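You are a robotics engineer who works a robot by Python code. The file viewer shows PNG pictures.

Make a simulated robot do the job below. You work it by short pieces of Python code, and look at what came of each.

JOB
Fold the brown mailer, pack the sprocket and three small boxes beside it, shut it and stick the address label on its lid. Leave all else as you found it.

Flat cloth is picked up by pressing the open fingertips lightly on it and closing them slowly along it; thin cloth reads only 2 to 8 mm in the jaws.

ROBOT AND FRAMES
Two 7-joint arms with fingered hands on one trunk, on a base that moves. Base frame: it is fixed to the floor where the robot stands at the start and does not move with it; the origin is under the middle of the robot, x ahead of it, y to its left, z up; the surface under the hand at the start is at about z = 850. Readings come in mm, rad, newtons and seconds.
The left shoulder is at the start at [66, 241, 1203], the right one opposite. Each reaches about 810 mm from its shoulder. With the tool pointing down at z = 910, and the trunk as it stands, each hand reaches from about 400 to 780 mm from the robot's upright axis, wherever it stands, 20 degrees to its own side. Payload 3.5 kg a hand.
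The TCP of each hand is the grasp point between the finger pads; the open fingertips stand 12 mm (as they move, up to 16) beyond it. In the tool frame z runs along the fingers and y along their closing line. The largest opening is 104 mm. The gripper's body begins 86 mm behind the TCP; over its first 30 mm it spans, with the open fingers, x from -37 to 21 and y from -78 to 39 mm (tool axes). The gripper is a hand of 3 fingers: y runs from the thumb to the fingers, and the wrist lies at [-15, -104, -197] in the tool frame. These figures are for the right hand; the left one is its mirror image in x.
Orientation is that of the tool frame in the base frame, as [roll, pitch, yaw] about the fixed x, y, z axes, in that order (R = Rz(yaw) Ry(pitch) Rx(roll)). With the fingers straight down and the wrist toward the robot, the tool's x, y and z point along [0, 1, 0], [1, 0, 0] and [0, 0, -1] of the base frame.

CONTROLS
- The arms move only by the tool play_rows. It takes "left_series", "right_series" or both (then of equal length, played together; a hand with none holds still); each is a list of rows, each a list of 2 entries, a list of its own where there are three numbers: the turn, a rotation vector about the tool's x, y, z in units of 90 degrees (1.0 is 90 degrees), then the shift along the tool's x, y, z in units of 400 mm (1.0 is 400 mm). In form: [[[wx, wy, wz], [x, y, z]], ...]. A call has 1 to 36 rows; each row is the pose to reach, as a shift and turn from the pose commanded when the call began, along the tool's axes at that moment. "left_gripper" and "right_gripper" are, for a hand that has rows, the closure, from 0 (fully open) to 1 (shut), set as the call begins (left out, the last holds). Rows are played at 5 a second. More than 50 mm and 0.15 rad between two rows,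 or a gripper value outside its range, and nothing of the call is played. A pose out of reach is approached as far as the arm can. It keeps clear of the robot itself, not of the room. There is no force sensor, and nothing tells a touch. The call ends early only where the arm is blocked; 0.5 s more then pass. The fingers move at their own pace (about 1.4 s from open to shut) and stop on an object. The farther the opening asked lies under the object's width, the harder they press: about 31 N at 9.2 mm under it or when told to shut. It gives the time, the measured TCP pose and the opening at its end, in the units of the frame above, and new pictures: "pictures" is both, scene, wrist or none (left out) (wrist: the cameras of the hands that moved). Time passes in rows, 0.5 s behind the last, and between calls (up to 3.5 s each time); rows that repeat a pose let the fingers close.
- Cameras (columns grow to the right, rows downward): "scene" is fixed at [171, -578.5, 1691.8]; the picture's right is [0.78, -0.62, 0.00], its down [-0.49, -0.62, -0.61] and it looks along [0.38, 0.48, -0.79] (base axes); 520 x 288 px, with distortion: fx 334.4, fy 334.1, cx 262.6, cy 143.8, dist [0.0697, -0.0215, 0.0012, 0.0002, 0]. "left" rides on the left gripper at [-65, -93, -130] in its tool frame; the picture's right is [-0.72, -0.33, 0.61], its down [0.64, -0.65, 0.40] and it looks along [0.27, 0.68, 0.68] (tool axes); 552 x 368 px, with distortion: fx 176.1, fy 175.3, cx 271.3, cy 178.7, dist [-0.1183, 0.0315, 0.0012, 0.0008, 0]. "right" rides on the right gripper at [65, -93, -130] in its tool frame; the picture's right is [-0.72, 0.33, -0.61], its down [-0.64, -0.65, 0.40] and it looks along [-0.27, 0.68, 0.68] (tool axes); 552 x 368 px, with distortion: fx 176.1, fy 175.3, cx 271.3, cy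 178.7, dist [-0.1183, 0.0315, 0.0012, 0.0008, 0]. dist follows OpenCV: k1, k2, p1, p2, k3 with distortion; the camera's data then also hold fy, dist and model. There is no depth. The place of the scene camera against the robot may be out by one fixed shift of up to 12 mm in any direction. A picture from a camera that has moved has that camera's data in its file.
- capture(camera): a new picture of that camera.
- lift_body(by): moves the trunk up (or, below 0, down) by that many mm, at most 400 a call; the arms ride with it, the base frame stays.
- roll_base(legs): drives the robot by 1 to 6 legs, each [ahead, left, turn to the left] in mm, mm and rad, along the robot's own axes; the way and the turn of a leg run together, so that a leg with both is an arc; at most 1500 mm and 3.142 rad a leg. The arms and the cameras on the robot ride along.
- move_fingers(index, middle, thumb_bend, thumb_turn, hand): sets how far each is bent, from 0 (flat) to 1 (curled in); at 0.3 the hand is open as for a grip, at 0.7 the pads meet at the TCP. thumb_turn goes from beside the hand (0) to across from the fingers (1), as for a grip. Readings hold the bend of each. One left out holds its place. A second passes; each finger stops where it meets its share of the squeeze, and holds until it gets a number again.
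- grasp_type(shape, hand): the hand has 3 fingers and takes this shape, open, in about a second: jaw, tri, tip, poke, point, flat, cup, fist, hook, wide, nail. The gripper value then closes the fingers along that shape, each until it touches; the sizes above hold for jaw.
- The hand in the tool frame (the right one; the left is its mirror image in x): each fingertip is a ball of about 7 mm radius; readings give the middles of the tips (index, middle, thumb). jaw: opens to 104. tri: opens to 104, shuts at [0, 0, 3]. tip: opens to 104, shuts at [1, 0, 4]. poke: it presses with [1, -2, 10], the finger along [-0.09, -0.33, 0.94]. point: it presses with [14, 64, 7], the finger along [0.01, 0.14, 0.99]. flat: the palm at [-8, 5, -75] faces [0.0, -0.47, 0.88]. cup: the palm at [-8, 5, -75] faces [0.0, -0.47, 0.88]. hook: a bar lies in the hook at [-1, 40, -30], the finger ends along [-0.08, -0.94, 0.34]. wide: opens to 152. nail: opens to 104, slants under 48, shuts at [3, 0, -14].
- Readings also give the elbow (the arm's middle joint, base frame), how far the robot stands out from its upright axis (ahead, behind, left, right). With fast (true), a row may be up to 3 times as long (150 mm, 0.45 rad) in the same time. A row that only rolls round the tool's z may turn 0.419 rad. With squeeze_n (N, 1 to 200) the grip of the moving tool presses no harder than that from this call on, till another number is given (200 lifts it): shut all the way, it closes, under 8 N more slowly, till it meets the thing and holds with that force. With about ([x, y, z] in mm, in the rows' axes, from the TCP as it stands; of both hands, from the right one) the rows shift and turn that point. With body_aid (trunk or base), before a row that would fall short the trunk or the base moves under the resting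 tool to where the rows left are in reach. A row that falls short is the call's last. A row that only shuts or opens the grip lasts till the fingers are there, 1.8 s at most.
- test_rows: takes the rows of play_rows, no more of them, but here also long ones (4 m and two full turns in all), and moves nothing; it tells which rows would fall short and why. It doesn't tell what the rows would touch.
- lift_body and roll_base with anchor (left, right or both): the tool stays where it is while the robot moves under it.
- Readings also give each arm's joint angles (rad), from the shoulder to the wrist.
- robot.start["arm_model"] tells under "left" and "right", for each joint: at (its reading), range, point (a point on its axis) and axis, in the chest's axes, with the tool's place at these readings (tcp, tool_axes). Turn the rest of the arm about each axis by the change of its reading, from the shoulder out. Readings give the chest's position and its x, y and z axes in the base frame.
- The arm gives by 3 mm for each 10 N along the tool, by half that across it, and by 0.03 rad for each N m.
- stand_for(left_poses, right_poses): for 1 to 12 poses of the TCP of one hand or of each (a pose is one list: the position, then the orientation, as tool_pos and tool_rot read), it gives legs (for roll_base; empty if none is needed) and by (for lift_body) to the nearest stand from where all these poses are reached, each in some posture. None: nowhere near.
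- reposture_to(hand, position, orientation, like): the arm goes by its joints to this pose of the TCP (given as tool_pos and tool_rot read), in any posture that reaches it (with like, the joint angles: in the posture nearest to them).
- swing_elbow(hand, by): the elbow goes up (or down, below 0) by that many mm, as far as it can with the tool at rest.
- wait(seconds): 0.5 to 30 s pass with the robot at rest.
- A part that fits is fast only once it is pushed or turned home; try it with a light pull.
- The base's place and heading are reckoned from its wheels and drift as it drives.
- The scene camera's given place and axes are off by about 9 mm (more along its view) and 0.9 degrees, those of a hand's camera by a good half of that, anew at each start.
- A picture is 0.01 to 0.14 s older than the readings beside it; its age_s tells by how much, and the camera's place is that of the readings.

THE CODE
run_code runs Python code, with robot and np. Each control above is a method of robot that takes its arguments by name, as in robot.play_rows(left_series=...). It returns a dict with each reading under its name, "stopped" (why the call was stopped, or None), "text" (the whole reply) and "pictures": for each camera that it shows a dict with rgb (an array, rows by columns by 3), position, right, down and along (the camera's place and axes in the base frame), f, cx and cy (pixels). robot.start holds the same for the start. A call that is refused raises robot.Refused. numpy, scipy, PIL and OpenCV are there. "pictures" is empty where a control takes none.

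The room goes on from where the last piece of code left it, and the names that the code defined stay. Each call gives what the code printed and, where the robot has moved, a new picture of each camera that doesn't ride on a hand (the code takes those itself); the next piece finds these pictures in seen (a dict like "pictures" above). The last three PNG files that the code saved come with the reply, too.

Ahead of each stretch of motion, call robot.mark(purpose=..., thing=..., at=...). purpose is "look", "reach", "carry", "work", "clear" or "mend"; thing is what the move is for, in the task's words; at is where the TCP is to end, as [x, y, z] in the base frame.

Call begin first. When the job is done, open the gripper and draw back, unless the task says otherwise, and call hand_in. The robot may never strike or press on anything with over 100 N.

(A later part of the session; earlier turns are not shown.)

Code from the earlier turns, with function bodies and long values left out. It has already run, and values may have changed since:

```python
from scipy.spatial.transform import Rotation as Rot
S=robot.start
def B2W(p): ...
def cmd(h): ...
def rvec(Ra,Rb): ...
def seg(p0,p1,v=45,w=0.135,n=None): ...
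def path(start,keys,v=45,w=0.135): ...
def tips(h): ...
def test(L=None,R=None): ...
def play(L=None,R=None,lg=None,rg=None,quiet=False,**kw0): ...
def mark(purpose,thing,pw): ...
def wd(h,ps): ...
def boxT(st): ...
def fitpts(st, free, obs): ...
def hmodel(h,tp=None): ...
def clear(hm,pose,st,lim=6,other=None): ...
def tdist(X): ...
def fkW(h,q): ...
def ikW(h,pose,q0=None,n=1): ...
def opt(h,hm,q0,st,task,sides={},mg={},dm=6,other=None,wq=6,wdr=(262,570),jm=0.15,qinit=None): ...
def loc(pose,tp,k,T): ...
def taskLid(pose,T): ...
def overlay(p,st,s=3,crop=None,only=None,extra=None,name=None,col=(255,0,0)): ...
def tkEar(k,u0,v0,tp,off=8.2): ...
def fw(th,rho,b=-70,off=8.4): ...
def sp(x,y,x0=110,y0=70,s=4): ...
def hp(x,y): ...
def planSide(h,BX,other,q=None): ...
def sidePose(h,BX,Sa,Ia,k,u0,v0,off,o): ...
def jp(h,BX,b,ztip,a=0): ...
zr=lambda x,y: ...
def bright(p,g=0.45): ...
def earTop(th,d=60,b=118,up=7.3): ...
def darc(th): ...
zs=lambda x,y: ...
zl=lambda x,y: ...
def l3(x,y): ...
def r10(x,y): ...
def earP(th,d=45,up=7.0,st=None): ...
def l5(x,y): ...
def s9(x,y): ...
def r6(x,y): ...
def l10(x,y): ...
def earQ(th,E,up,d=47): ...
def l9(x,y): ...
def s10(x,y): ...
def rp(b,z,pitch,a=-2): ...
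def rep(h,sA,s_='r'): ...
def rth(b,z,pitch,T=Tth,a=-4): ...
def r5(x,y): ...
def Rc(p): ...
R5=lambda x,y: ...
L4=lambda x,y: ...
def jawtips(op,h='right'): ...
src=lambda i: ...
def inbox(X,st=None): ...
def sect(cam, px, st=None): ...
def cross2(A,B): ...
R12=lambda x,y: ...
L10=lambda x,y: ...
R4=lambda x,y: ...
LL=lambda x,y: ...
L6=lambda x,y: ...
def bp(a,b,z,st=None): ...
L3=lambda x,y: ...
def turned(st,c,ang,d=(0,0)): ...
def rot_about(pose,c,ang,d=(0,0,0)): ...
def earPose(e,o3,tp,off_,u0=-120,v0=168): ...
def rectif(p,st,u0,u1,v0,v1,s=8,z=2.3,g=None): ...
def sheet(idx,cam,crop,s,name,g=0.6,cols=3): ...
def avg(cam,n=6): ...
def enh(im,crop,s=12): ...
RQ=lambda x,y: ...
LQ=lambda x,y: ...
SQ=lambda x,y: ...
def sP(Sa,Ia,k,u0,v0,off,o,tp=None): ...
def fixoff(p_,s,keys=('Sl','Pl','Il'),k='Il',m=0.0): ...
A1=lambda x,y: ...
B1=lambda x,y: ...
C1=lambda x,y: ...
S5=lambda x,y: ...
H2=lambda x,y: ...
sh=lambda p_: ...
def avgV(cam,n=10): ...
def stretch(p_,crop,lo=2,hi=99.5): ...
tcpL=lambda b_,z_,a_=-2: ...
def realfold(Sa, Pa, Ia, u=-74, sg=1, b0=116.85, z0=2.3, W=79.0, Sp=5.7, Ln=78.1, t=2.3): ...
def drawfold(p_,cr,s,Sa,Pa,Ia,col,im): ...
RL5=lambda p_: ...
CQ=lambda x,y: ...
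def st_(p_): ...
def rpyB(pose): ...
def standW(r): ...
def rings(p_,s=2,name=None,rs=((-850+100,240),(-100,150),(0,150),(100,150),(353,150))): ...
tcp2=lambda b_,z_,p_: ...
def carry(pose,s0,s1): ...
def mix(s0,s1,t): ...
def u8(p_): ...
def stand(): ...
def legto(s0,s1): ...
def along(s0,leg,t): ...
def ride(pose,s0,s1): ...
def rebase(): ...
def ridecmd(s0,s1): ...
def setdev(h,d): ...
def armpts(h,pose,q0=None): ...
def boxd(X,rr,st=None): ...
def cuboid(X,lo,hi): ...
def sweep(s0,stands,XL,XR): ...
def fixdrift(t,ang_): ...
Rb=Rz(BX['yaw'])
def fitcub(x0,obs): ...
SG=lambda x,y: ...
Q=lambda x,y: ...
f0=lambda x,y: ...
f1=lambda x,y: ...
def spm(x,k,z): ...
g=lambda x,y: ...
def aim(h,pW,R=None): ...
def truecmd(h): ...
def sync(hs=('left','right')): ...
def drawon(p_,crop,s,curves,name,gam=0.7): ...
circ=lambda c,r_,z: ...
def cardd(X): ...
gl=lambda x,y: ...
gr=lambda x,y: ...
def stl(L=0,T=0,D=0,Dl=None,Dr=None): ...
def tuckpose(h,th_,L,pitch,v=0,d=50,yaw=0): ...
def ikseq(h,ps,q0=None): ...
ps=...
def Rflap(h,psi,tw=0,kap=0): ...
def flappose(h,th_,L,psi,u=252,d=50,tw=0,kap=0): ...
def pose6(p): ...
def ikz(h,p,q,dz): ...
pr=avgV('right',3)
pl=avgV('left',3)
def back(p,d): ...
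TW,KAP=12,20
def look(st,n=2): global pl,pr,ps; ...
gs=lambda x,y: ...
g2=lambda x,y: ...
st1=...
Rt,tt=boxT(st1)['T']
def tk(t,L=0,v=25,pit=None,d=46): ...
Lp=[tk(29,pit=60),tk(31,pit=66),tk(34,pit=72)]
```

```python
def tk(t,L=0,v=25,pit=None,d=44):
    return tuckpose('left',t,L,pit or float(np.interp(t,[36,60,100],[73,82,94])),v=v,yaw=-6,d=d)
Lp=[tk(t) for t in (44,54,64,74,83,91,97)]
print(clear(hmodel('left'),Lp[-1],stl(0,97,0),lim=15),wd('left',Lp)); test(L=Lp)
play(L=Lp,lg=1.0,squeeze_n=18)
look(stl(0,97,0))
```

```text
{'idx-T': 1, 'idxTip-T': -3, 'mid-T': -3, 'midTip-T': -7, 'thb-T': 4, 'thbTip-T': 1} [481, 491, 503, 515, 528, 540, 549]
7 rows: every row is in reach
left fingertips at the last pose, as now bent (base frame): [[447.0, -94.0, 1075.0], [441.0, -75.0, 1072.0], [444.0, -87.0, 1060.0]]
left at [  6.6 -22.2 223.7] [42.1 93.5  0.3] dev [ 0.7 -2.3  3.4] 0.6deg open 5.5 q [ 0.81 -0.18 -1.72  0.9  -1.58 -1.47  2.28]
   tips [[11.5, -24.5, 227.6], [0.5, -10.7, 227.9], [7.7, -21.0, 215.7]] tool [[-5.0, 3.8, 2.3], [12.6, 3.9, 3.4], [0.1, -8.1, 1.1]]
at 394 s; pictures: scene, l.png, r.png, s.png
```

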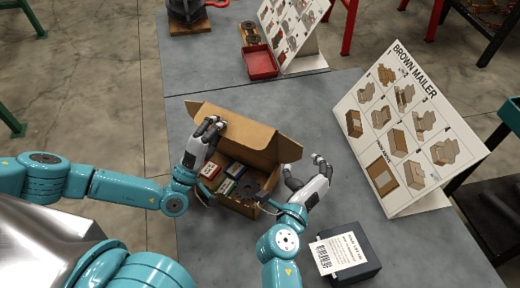

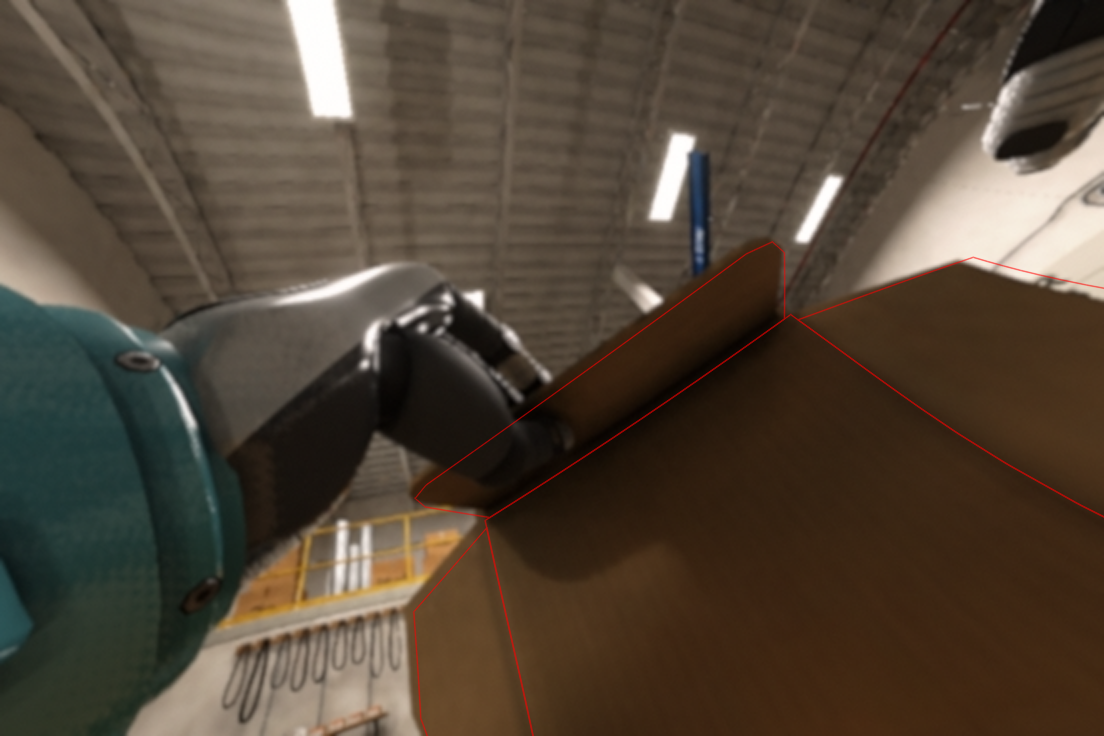

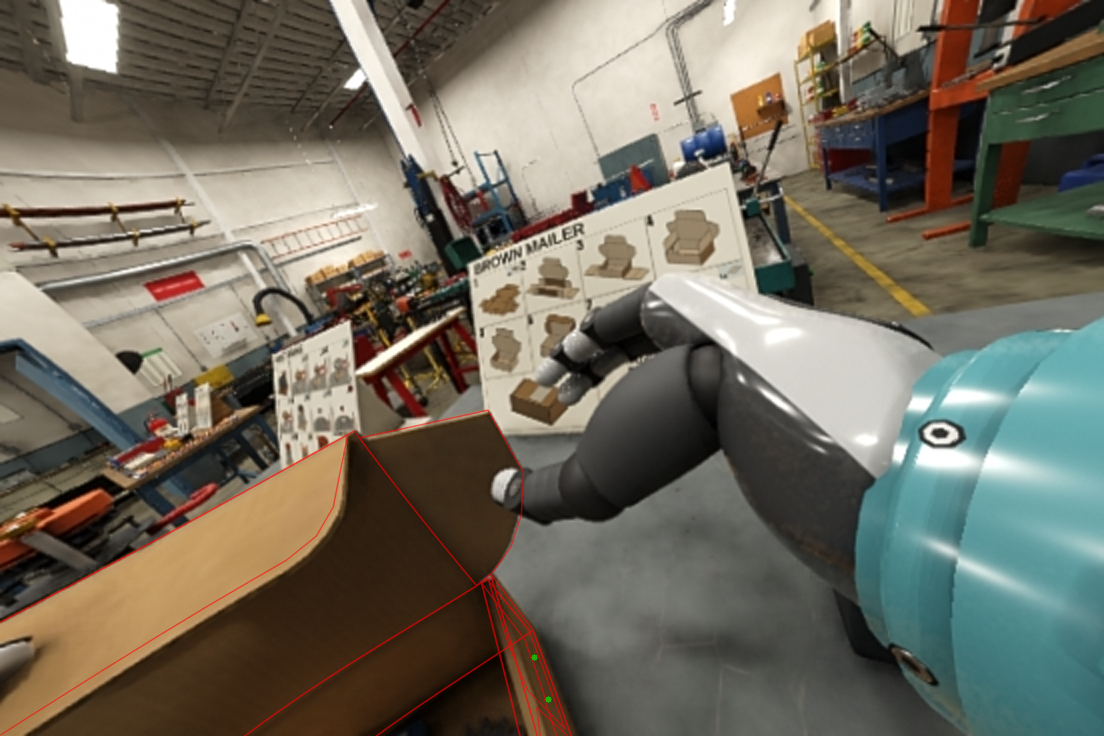

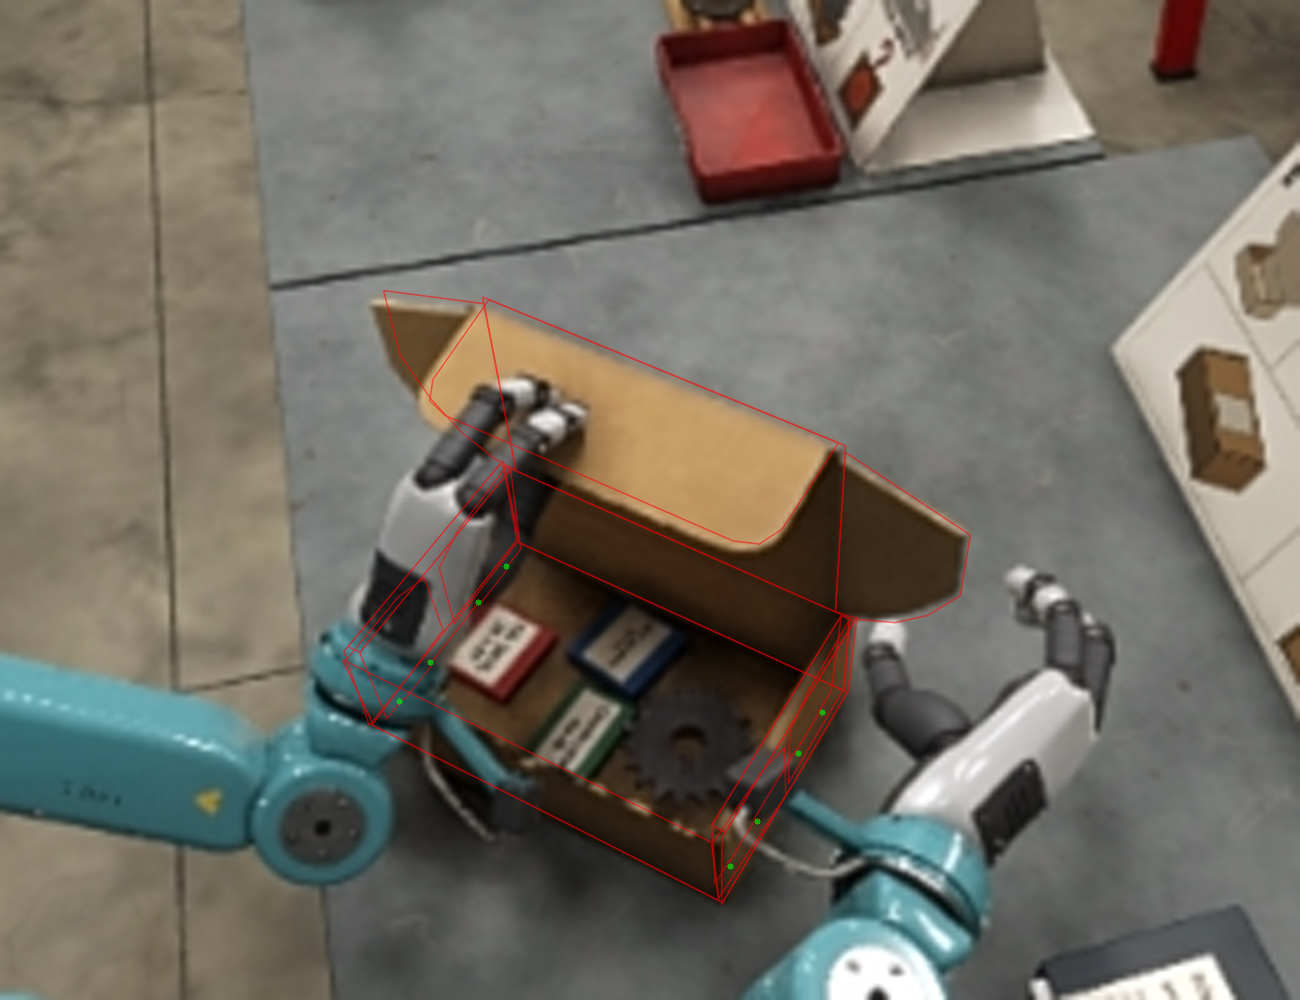

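```python
sync()
def fl(h,t,L=0,psi=None,d=47,u=250):
    return flappose(h,t,L,psi or float(np.interp(t,[0,30,60,93],[54,66,69,70])),u=u,d=d,tw=TW,kap=KAP)
for h in ('left','right'):
    o='right' if h=='left' else 'left'; q=np.array({'left':[.76,.35,-1.24,1.7,-.66,-1,2.6],'right':S['right_joint angles']}[h])
    for t,L in ((0,0),(30,0),(60,0),(93,0),(93,20),(93,42)):
        p=fl(h,t,L); e,q,el=ikW(h,p,q)
        c=clear(hmodel(h,jawtips(5,h)),p,stl(L,58,t),lim=20,other=(hmodel(o,jawtips(5,o)),fl(o,t,L)))
        print('  ',h,t,L,'e %.3f'%e,q.round(2),wd(h,[p]),inbox(B2W(el)).round(),{k:v for k,v in c.items() if k[-2] !='D'})
p0,R0=cmd('left'); fpL=fl('left',0); fpR=fl('right',0)
mid=lambda A,B,t:A@Rot.from_rotvec(rvec(A,B)*t).as_matrix()
Lp=path((p0,R0),[(p0+Rb@[-8,0,6],R0,10),(p0+Rb@[-32,2,18],R0,26),(bp(-40,70,240),mid(R0,fpL[1],.2),42),(bp(-15,175,210),mid(R0,fpL[1],.75),42),back(fpL,62)],w=0.14)
hl=hmodel('left',jawtips(52,'left')); ql=np.array(S['left_joint angles'])
for l_ in Lp:
    el,ql,_=ikW('left',l_,ql); print(inbox(l_[0]).round(),wd('left',[l_]),ql.round(1),clear(hl,l_,stl(0,55,0),lim=10))
test(L=Lp+seg(Lp[-1],fpL,v=22)+[fl('left',t,L) for t,L in ((15,0),(30,0),(60,0),(93,0),(93,20),(93,42))],R=[cmd('right')]*len(Lp)+seg(cmd('right'),fpR,n=3)+[fl('right',t,L) for t,L in ((15,0),(30,0),(60,0),(93,0),(93,20),(93,42))])
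```

```text
left 0 0 e 0.000 [ 0.74  0.3  -1.24  1.58 -0.64 -0.94  2.67] [450] [-330.  401.  235.] {}
   left 30 0 e 0.001 [ 0.66  0.18 -1.24  1.6  -0.75 -1.24  2.65] [446] [-338.  364.  216.] {}
   left 60 0 e 0.000 [ 0.62  0.12 -1.26  1.6  -0.81 -1.34  2.64] [445] [-343.  344.  209.] {}
   left 93 0 e 0.000 [ 0.61  0.04 -1.28  1.55 -0.84 -1.39  2.64] [455] [-340.  319.  207.] {}
   left 93 20 e 0.000 [ 0.55  0.07 -1.33  1.58 -0.9  -1.42  2.69] [449] [-360.  325.  196.] {}
   left 93 42 e 0.000 [ 0.49  0.09 -1.37  1.53 -0.97 -1.42  2.78] [458] [-376.  325.  187.] {'thb-T': 15}
   right 0 0 e 0.000 [-0.12  0.59 -0.18  2.01 -0.61 -0.66  2.37] [359] [-388. -334.  205.] {}
   right 30 0 e 0.000 [-0.14  0.38 -0.21  2.09 -0.83 -0.88  2.34] [342] [-412. -281.  178.] {}
   right 60 0 e 0.000 [-0.16  0.29 -0.26  2.11 -0.95 -0.95  2.34] [336] [-424. -257.  170.] {}
   right 93 0 e 0.000 [-0.14  0.22 -0.32  2.1  -1.03 -0.99  2.33] [339] [-425. -233.  164.] {}
   right 93 20 e 0.000 [-0.24  0.21 -0.34  2.1  -1.15 -0.96  2.44] [339] [-455. -237.  169.] {}
   right 93 42 e 0.000 [-0.31  0.2  -0.35  2.02 -1.29 -0.92  2.61] [357] [-476. -238.  173.] {'thb-T': 15}
[ 18.  23. 226.] [541] [ 0.8 -0.1 -1.7  1.  -1.6 -1.5  2.2] {'idx-T': -6, 'idxTip-T': -5, 'mid-T': -8, 'midTip-T': -6}
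[  6.  24. 232.] [529] [ 0.8 -0.1 -1.7  1.1 -1.6 -1.5  2.2] {'idx-T': 1, 'idxTip-T': -2, 'mid-T': -2, 'midTip-T': -4}
[ -6.  25. 238.] [517] [ 0.8 -0.1 -1.7  1.2 -1.6 -1.5  2.1] {'idxTip-T': 10, 'midTip-T': 8}
[-18.  40. 238.] [497] [ 0.8  0.  -1.7  1.3 -1.5 -1.5  2.1] {}
[-29.  55. 239.] [477] [ 0.8  0.1 -1.7  1.4 -1.5 -1.5  2.1] {}
[-40.  70. 240.] [456] [ 0.7  0.1 -1.7  1.5 -1.5 -1.5  2.1] {}
[-36.  88. 235.] [444] [ 0.7  0.2 -1.6  1.6 -1.4 -1.5  2.2] {}
[-32. 105. 230.] [431] [ 0.7  0.2 -1.6  1.7 -1.3 -1.4  2.3] {}
[-28. 122. 225.] [418] [ 0.7  0.3 -1.6  1.7 -1.2 -1.4  2.3] {}
[-23. 140. 220.] [405] [ 0.7  0.3 -1.5  1.8 -1.1 -1.4  2.4] {}
[-19. 157. 215.] [394] [ 0.7  0.4 -1.5  1.9 -1.  -1.3  2.5] {}
[-15. 175. 210.] [383] [ 0.7  0.5 -1.4  1.9 -0.9 -1.3  2.5] {}
[ -2. 180. 206.] [385] [ 0.7  0.5 -1.4  1.9 -0.8 -1.2  2.6] {}
[ 11. 185. 202.] [388] [ 0.7  0.5 -1.4  1.9 -0.7 -1.1  2.6] {}
[ 24. 190. 198.] [393] [ 0.8  0.5 -1.3  1.9 -0.6 -1.1  2.7] {}
24 rows: every row is in reach
left fingertips at the last pose, as now bent (base frame): [[365.0, -30.0, 974.0], [360.0, -27.0, 957.0], [363.0, -42.0, 968.0]]
right fingertips at the last pose, as now bent (base frame): [[473.0, -243.0, 979.0], [472.0, -250.0, 964.0], [423.0, -202.0, 962.0]]
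at 394 s; pictures: scene
```

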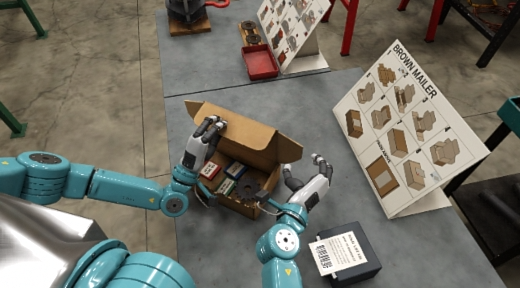

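```python
mark('reach','mailer (dust flaps)',fpL[0])
play(L=[cmd('left')]+Lp,lg=0.5)
look(stl(0,52,0))
```

```text
left at [-117.6   92.7  197.8] [ 71.5  28.4 -67.5] dev [ 1.5  2.  -0.3] 0.4deg open 52.6 q [ 0.68  0.48 -1.23  1.85 -0.6  -1.01  2.62]
   tips [[-115.6, 124.8, 208.3], [-122.1, 127.0, 192.2], [-110.9, 60.0, 190.2]] tool [[-6.5, 32.9, 4.5], [11.0, 33.0, 4.3], [0.6, -34.1, 2.4]]
at 399 s; pictures: scene, l.png, r.png, s.png
```

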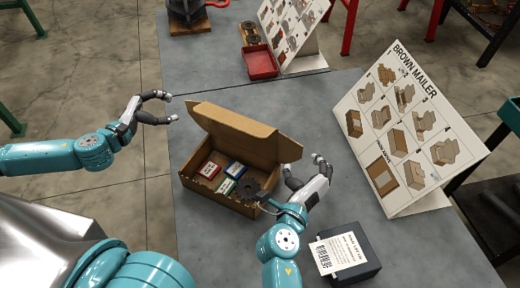

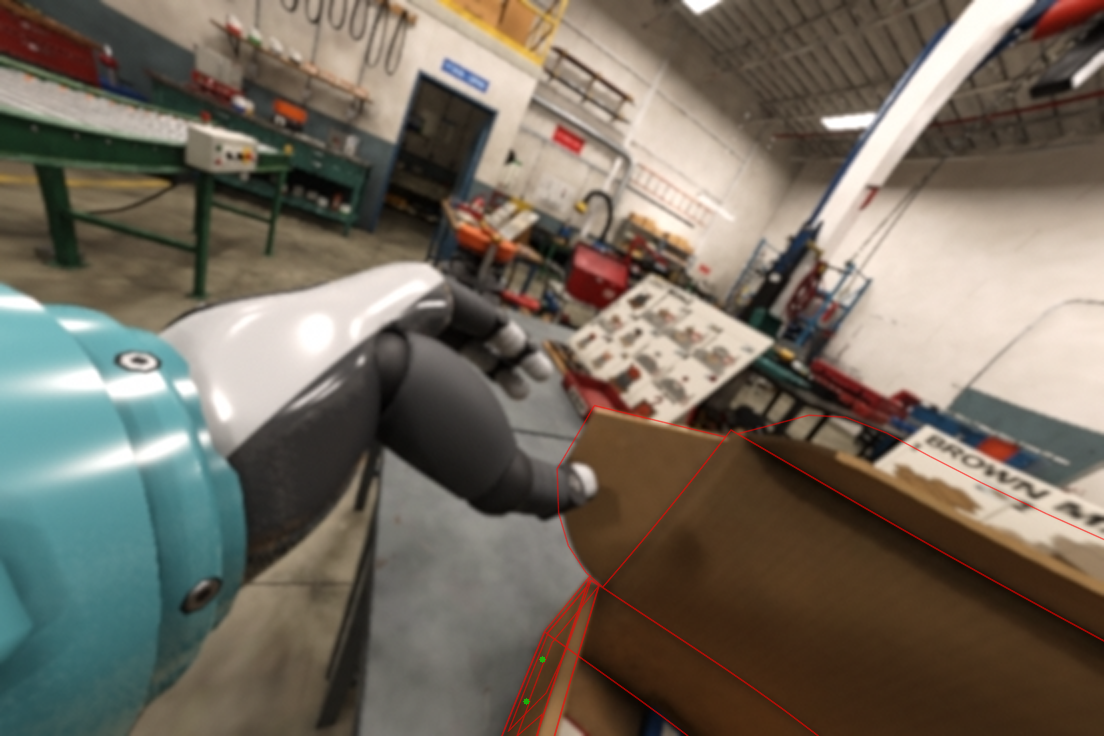

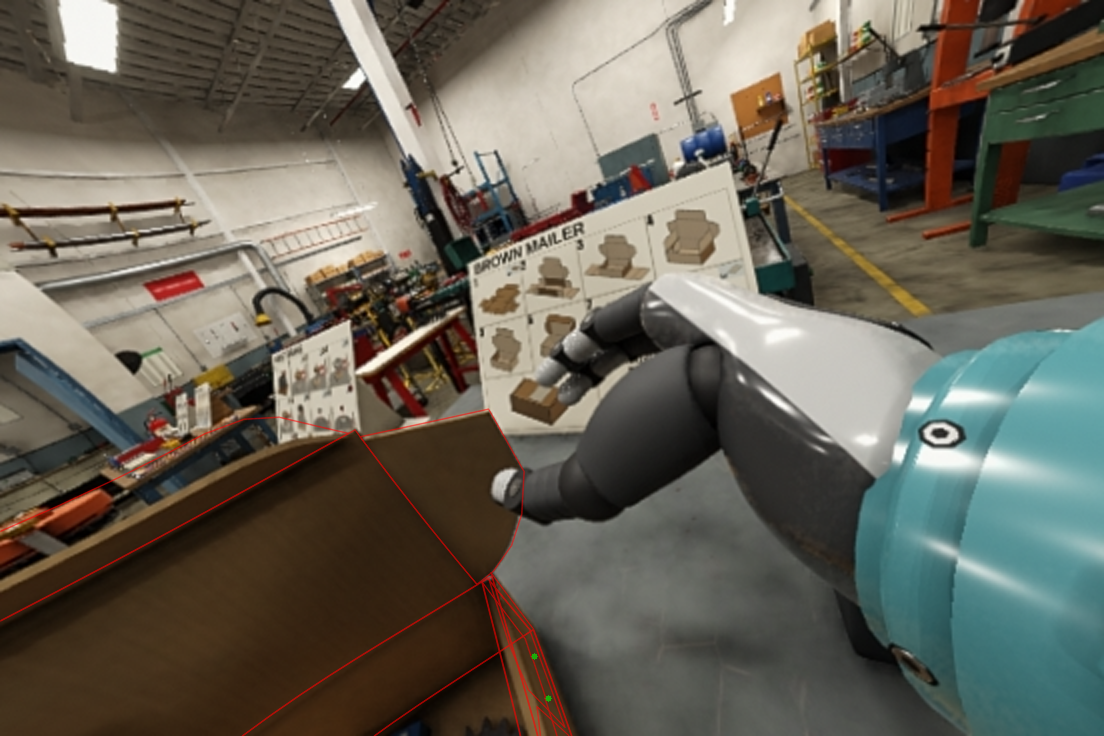

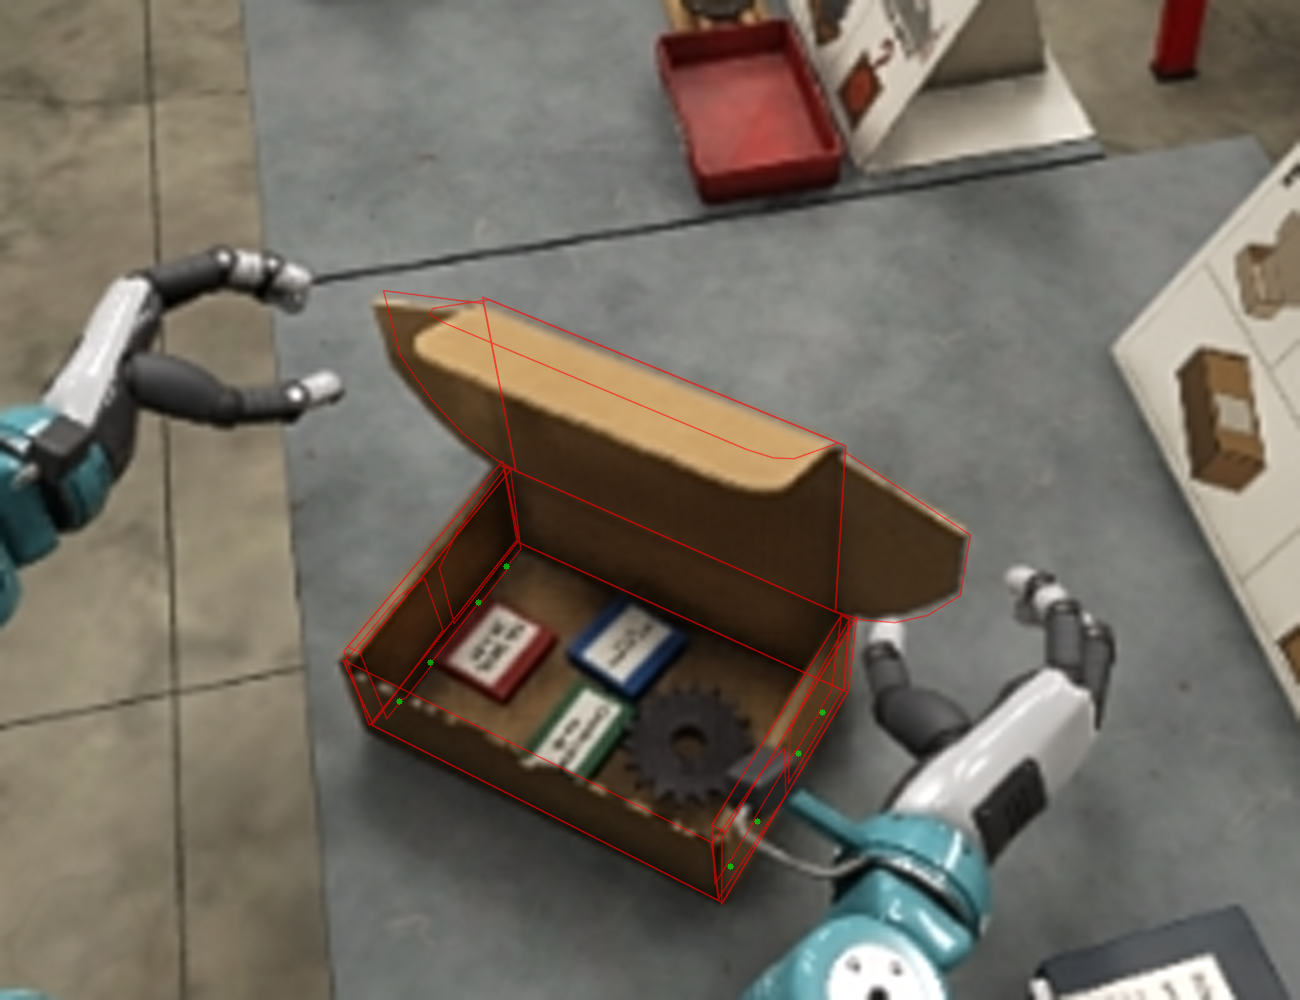

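```python
st1=fitpts(stl(0,70,0),['L','T','Dl','Dr'],[(ps,'Dl',273,177,gs(374,301)),(ps,'Dr',273,-177,gs(968,537)),(ps,'L',302,-107,gs(842,447)),(pr,'Dr',273,-177,g2(489,410)),(pl,'Dl',273,177,g2(595,408)),(ps,'T',372,-95,gs(772,491)),(ps,'T',372,95,gs(414,350)),(pl,'T',376,83,g2(838,450))])
look(st1)
for kap,u in ((20,250),(14,245),(10,240)):
  for L in (30,36,42):
    p=flappose('left',93,L,70,u=u,d=47,tw=TW,kap=kap); 
    print(kap,u,L,{k:v for k,v in clear(hmodel('left',jawtips(22,'left')),p,stl(L,st1['T'],93),lim=20).items() if k[-2]!='D'},ikW('left',p,[.49,.09,-1.37,1.53,-.97,-1.42,2.78])[1].round(2))
```

```text
{'L': -6.4, 'T': 73.4, 'Dl': 16.1, 'Dr': 12.0} res [ 1.3 -0.7 -0.3 -0.5  3.7 -4.5 -1.4 -0.   1.1  0.8  1.4 -4.1  5.4 -4.3  4.8  5.3]
20 250 30 {'thb-T': 18} [ 0.52  0.08 -1.35  1.57 -0.94 -1.42  2.72]
20 250 36 {'thb-T': 10} [ 0.5   0.09 -1.36  1.56 -0.95 -1.42  2.75]
20 250 42 {'thb-T': 3} [ 0.49  0.09 -1.37  1.53 -0.97 -1.42  2.78]
14 245 30 {} [ 0.51  0.08 -1.38  1.48 -1.04 -1.39  2.88]
14 245 36 {'thb-T': 20} [ 0.5   0.08 -1.39  1.46 -1.06 -1.39  2.91]
14 245 42 {'thb-T': 12, 'midTip-Sl': 20, 'midTip-Pl': 20} [ 0.49  0.07 -1.4   1.44 -1.08 -1.39  2.94]
10 240 30 {} [ 0.49  0.06 -1.37  1.4  -1.14 -1.36  2.99]
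10 240 36 {} [ 0.42  0.04 -1.29  1.38 -1.23 -1.3   2.99]
10 240 42 {'mid-Sl': 18, 'midTip-Sl': 16, 'mid-Pl': 18, 'midTip-Pl': 16, 'midTip-Il': 19} [ 0.31  0.   -1.15  1.35 -1.37 -1.19  2.99]
at 399 s; pictures: l.png, r.png, s.png
```

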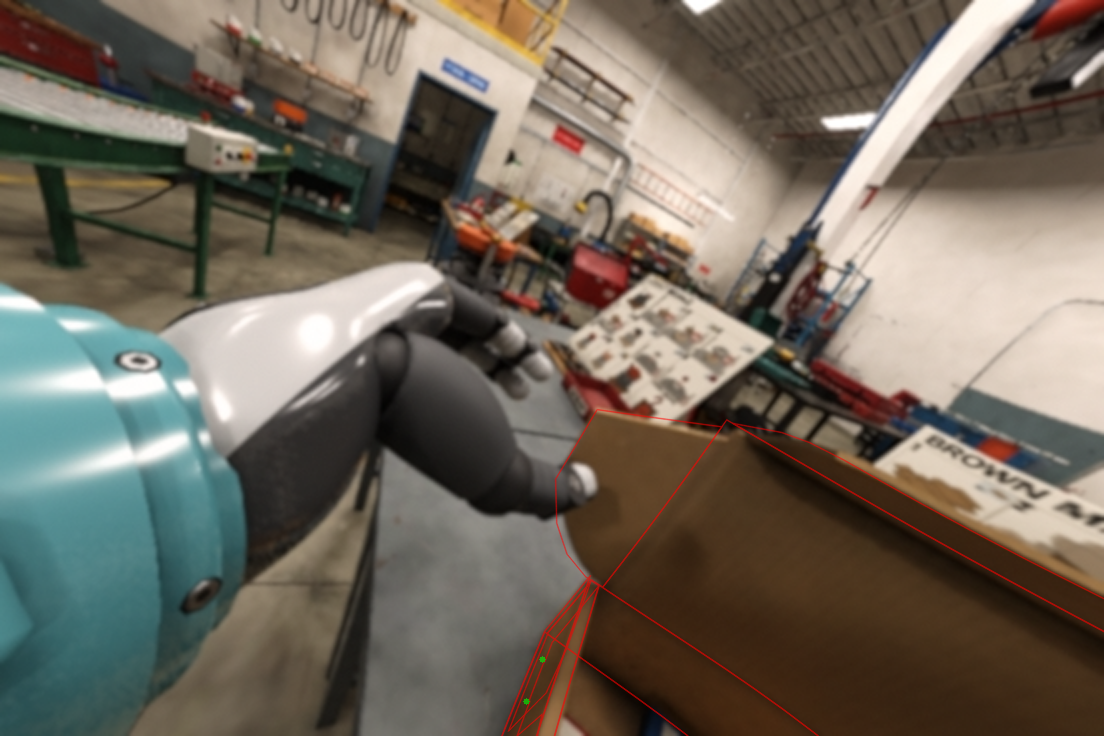

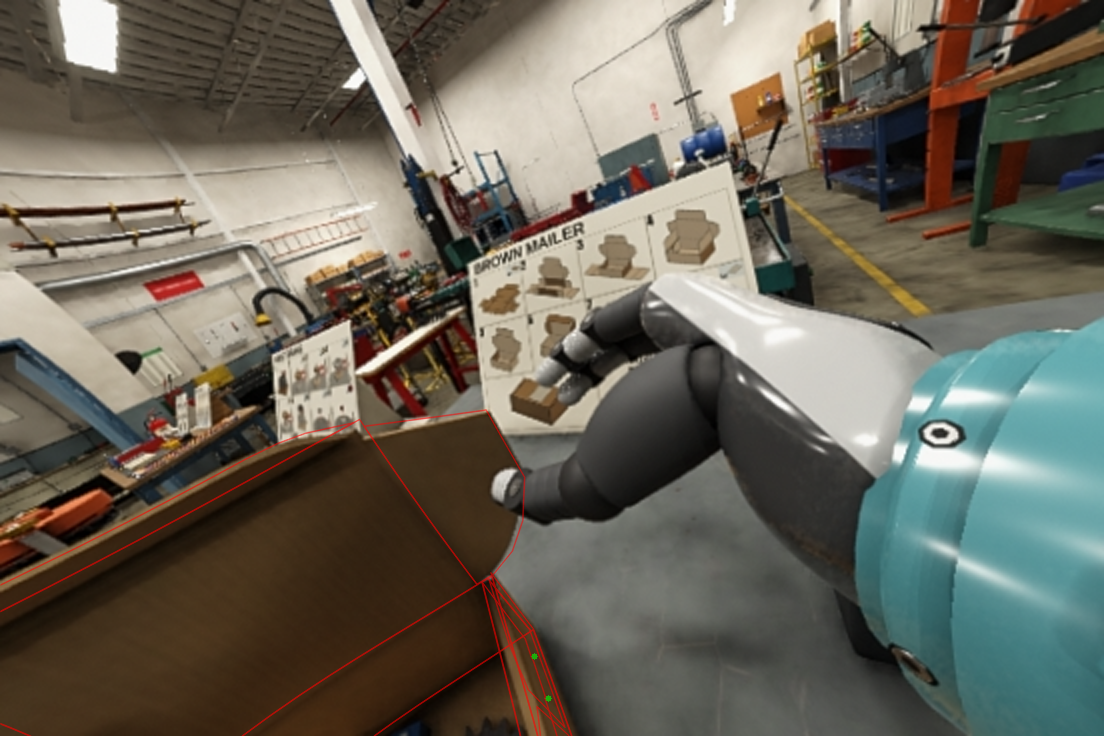

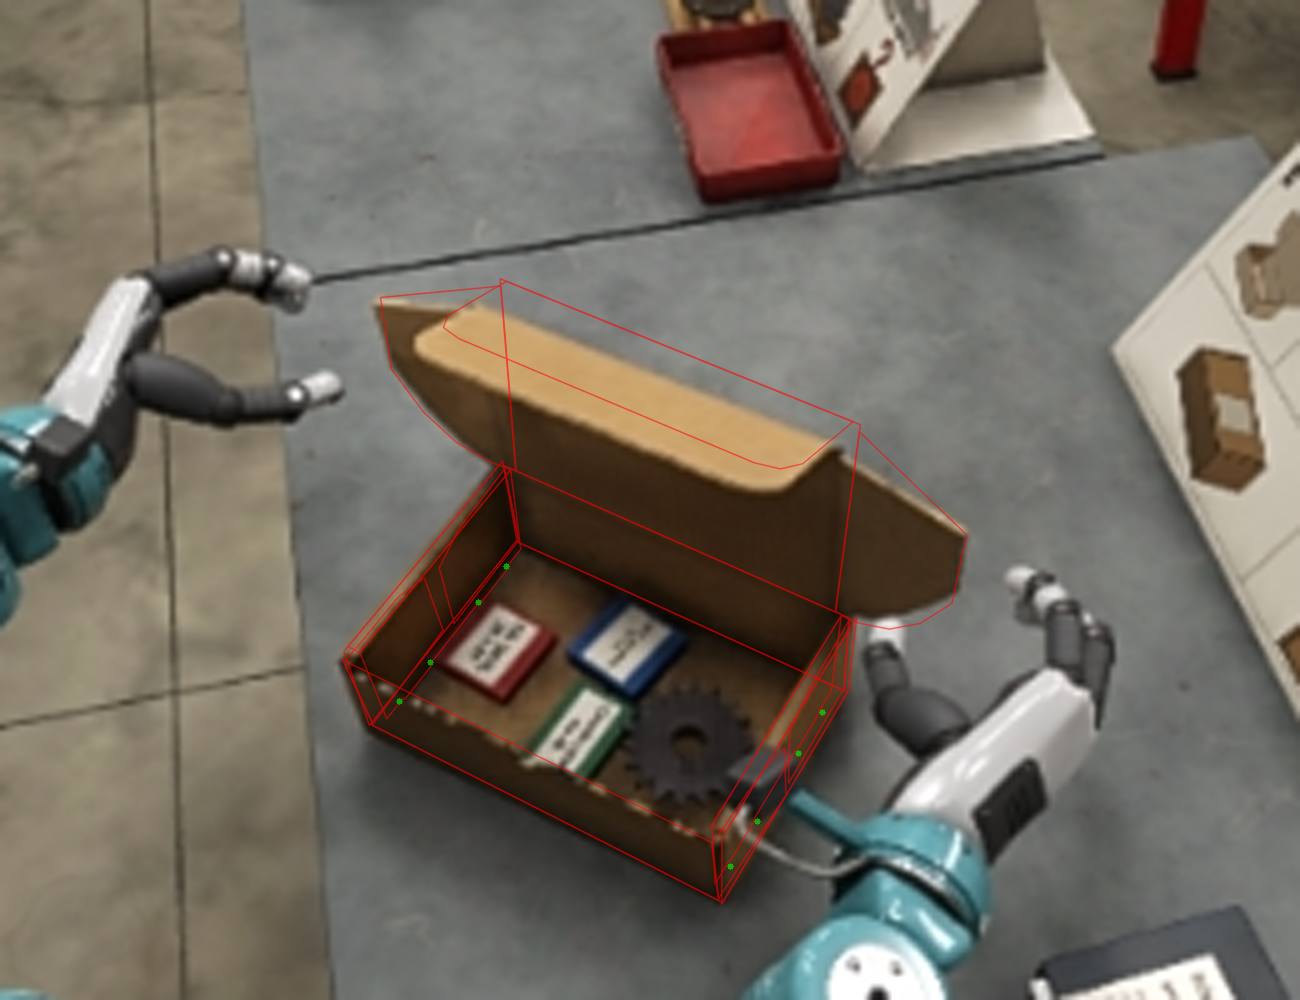

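```python
def fl(h,t,L=0,psi=None,d=47,u=240):
    return flappose(h,t,L,psi or float(np.interp(t,[0,30,60,93],[54,66,69,70])),u=u,d=d,tw=TW,kap=KAP)
sync(); fpL=fl('left',0); fpR=fl('right',0)
Lp=path(cmd('left'),[back(fpL,36)+(30,),fpL+(18,)]); Rp=path(cmd('right'),[back(fpR,36)+(30,),fpR+(18,)])
for h,ps_ in (('left',Lp),('right',Rp)):
    print([clear(hmodel(h),p,stl(0,68,0),lim=12) for p in ps_])
play(L=Lp,R=Rp)
look(stl(0.3,68,0))
```

```text
[{}, {'idxTip-Dl': 11}, {'idx-Dl': 7, 'idxTip-Dl': 5, 'mid-Dl': 12, 'midTip-Dl': 8}, {}]
[{}, {'idxTip-Dr': 11}, {'idx-Dr': 6, 'idxTip-Dr': 4, 'midTip-Dr': 8}, {}]
left at [-62.8 103.1 166. ] [ 71.7  28.1 -67.4] dev [-0.9  0.1 -0.9] 0.3deg open 52.6 q [ 0.7   0.29 -1.22  1.54 -0.69 -0.91  2.68]
   tips [[-60.7, 135.2, 176.4], [-67.3, 137.4, 160.4], [-56.2, 70.4, 158.5]] tool [[-6.5, 32.9, 4.5], [11.0, 33.0, 4.3], [0.6, -34.1, 2.4]]
right at [ 168.3 -104.8  165.4] [24.8 28.6 67. ] dev [-0.9  0.4 -1.5] 0.2deg open 51.6 q [-0.13  0.55 -0.16  1.98 -0.64 -0.61  2.36]
   tips [[199.6, -100.2, 175.2], [203.0, -106.2, 159.8], [134.8, -101.4, 158.5]] tool [[5.5, 32.4, 4.0], [-11.3, 33.1, 3.9], [0.3, -34.3, 2.3]]
at 401 s; pictures: scene, l.png, r.png, s.png
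```

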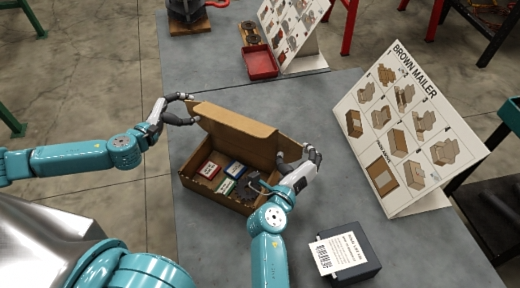

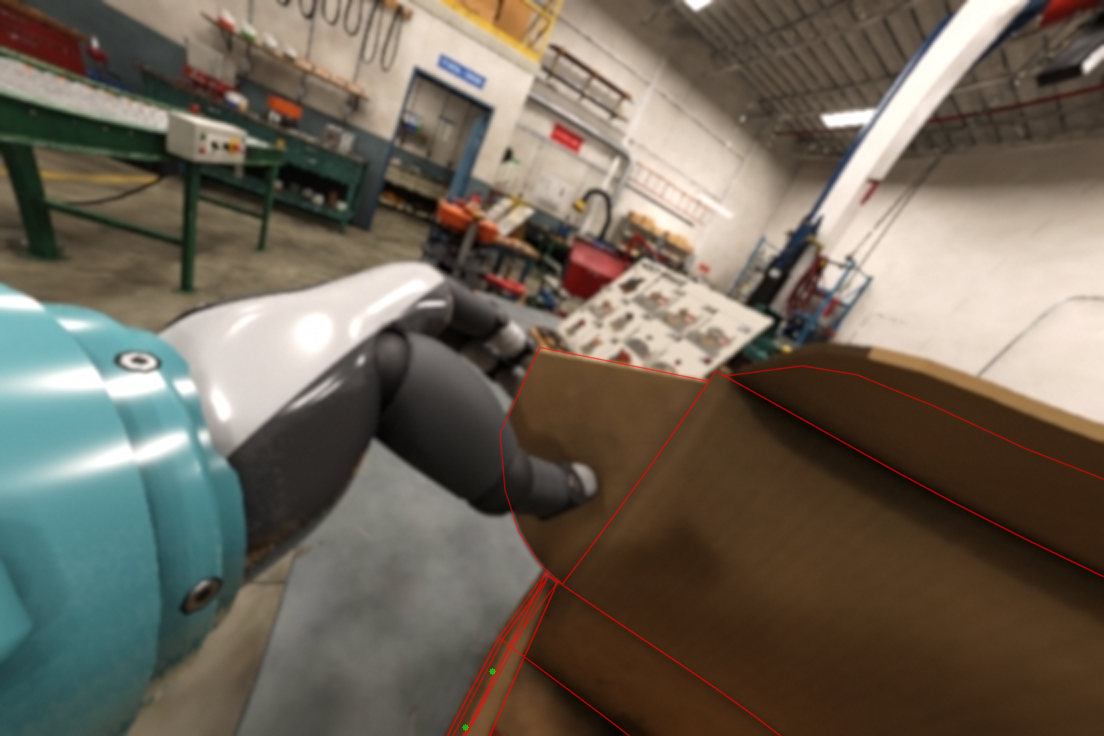

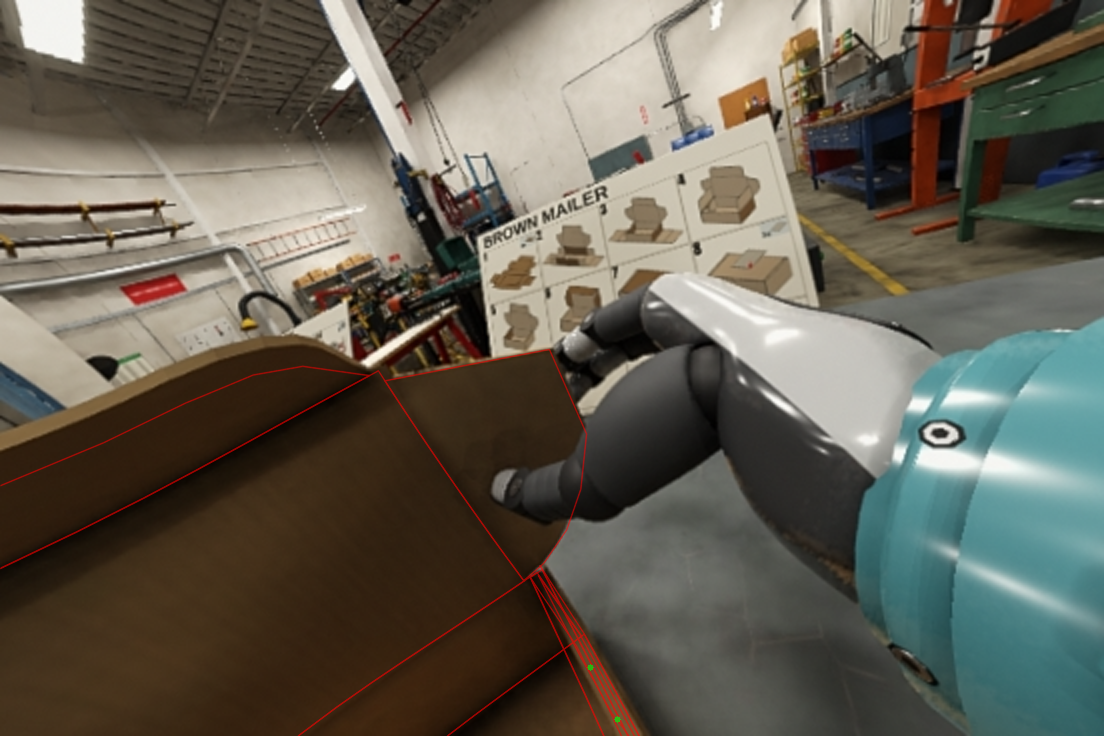

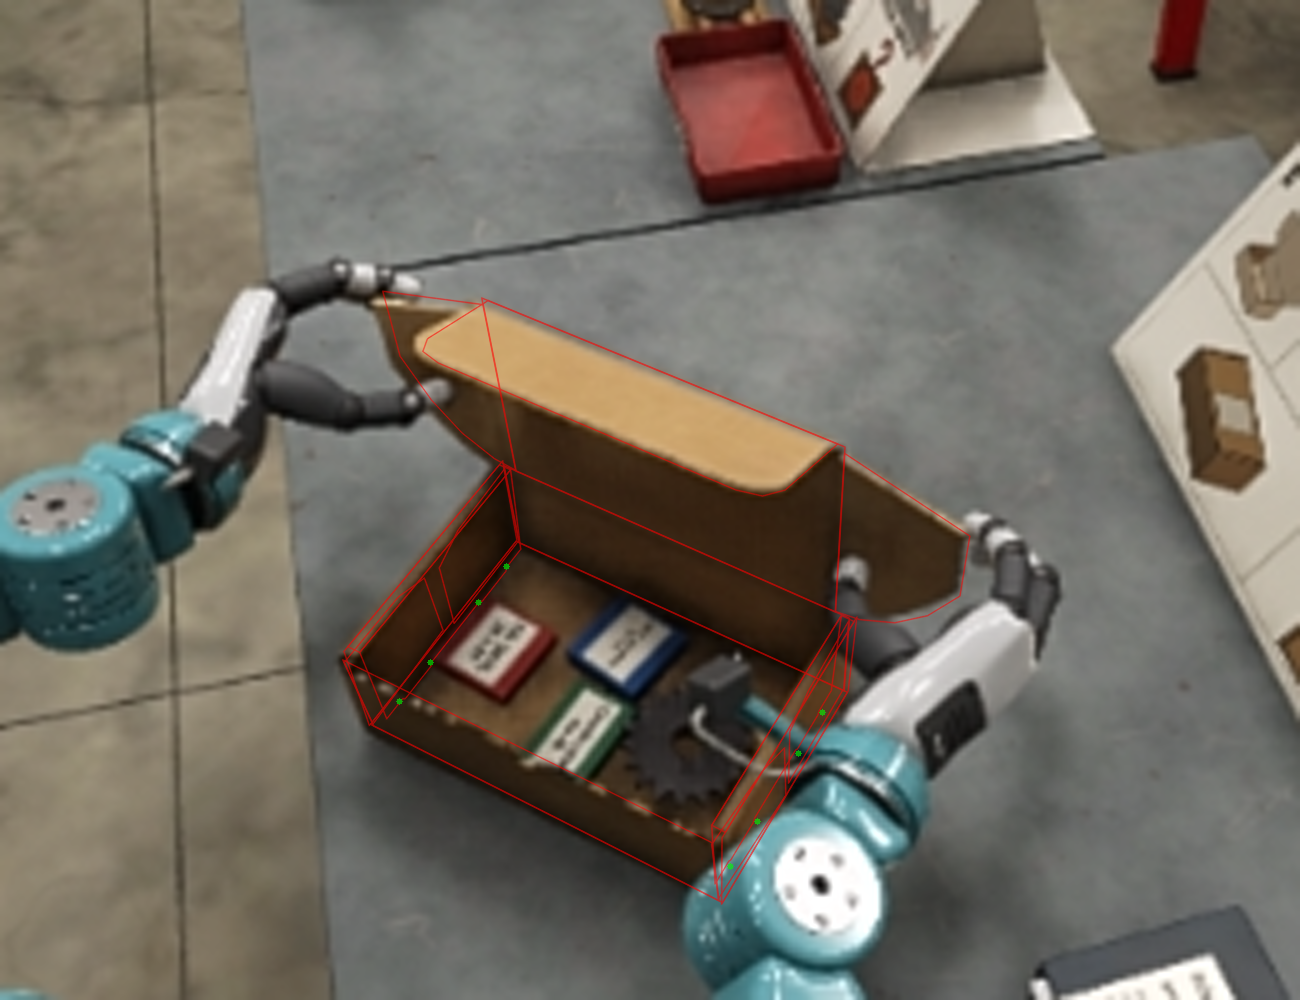

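```python
mark('work','mailer (dust flaps)',fl('right',93)[0])
ts=(0,2,8,16,26,36)
play(L=[fl('left',t) for t in ts],R=[fl('right',t) for t in ts],lg=1.0,rg=1.0,squeeze_n=22)
look(stl(0.3,62,36))
```

```text
left at [-74.6  75.4 166. ] [ 84.4  28.1 -67.2] dev [-1.1 -0.4 -0.4] 0.1deg open 2.2 q [ 0.6   0.16 -1.2   1.58 -0.81 -1.22  2.65]
   tips [[-69.8, 77.2, 171.4], [-75.7, 77.9, 157.0], [-68.1, 64.5, 163.6]] tool [[-6.8, 1.0, 3.0], [8.8, 1.1, 3.1], [-0.7, -12.7, 2.2]]
right at [ 143.4 -120.2  166.2] [12.4 29.  67. ] dev [-0.  -0.7 -0.2] 0.3deg open 3.8 q [-0.17  0.32 -0.18  2.06 -0.89 -0.83  2.35]
   tips [[151.2, -116.7, 171.9], [151.9, -123.1, 157.0], [138.2, -115.7, 164.6]] tool [[5.9, 7.6, 3.5], [-10.3, 7.1, 3.1], [0.7, -6.3, 3.0]]
at 405 s; pictures: scene, l.png, r.png, s.png
```

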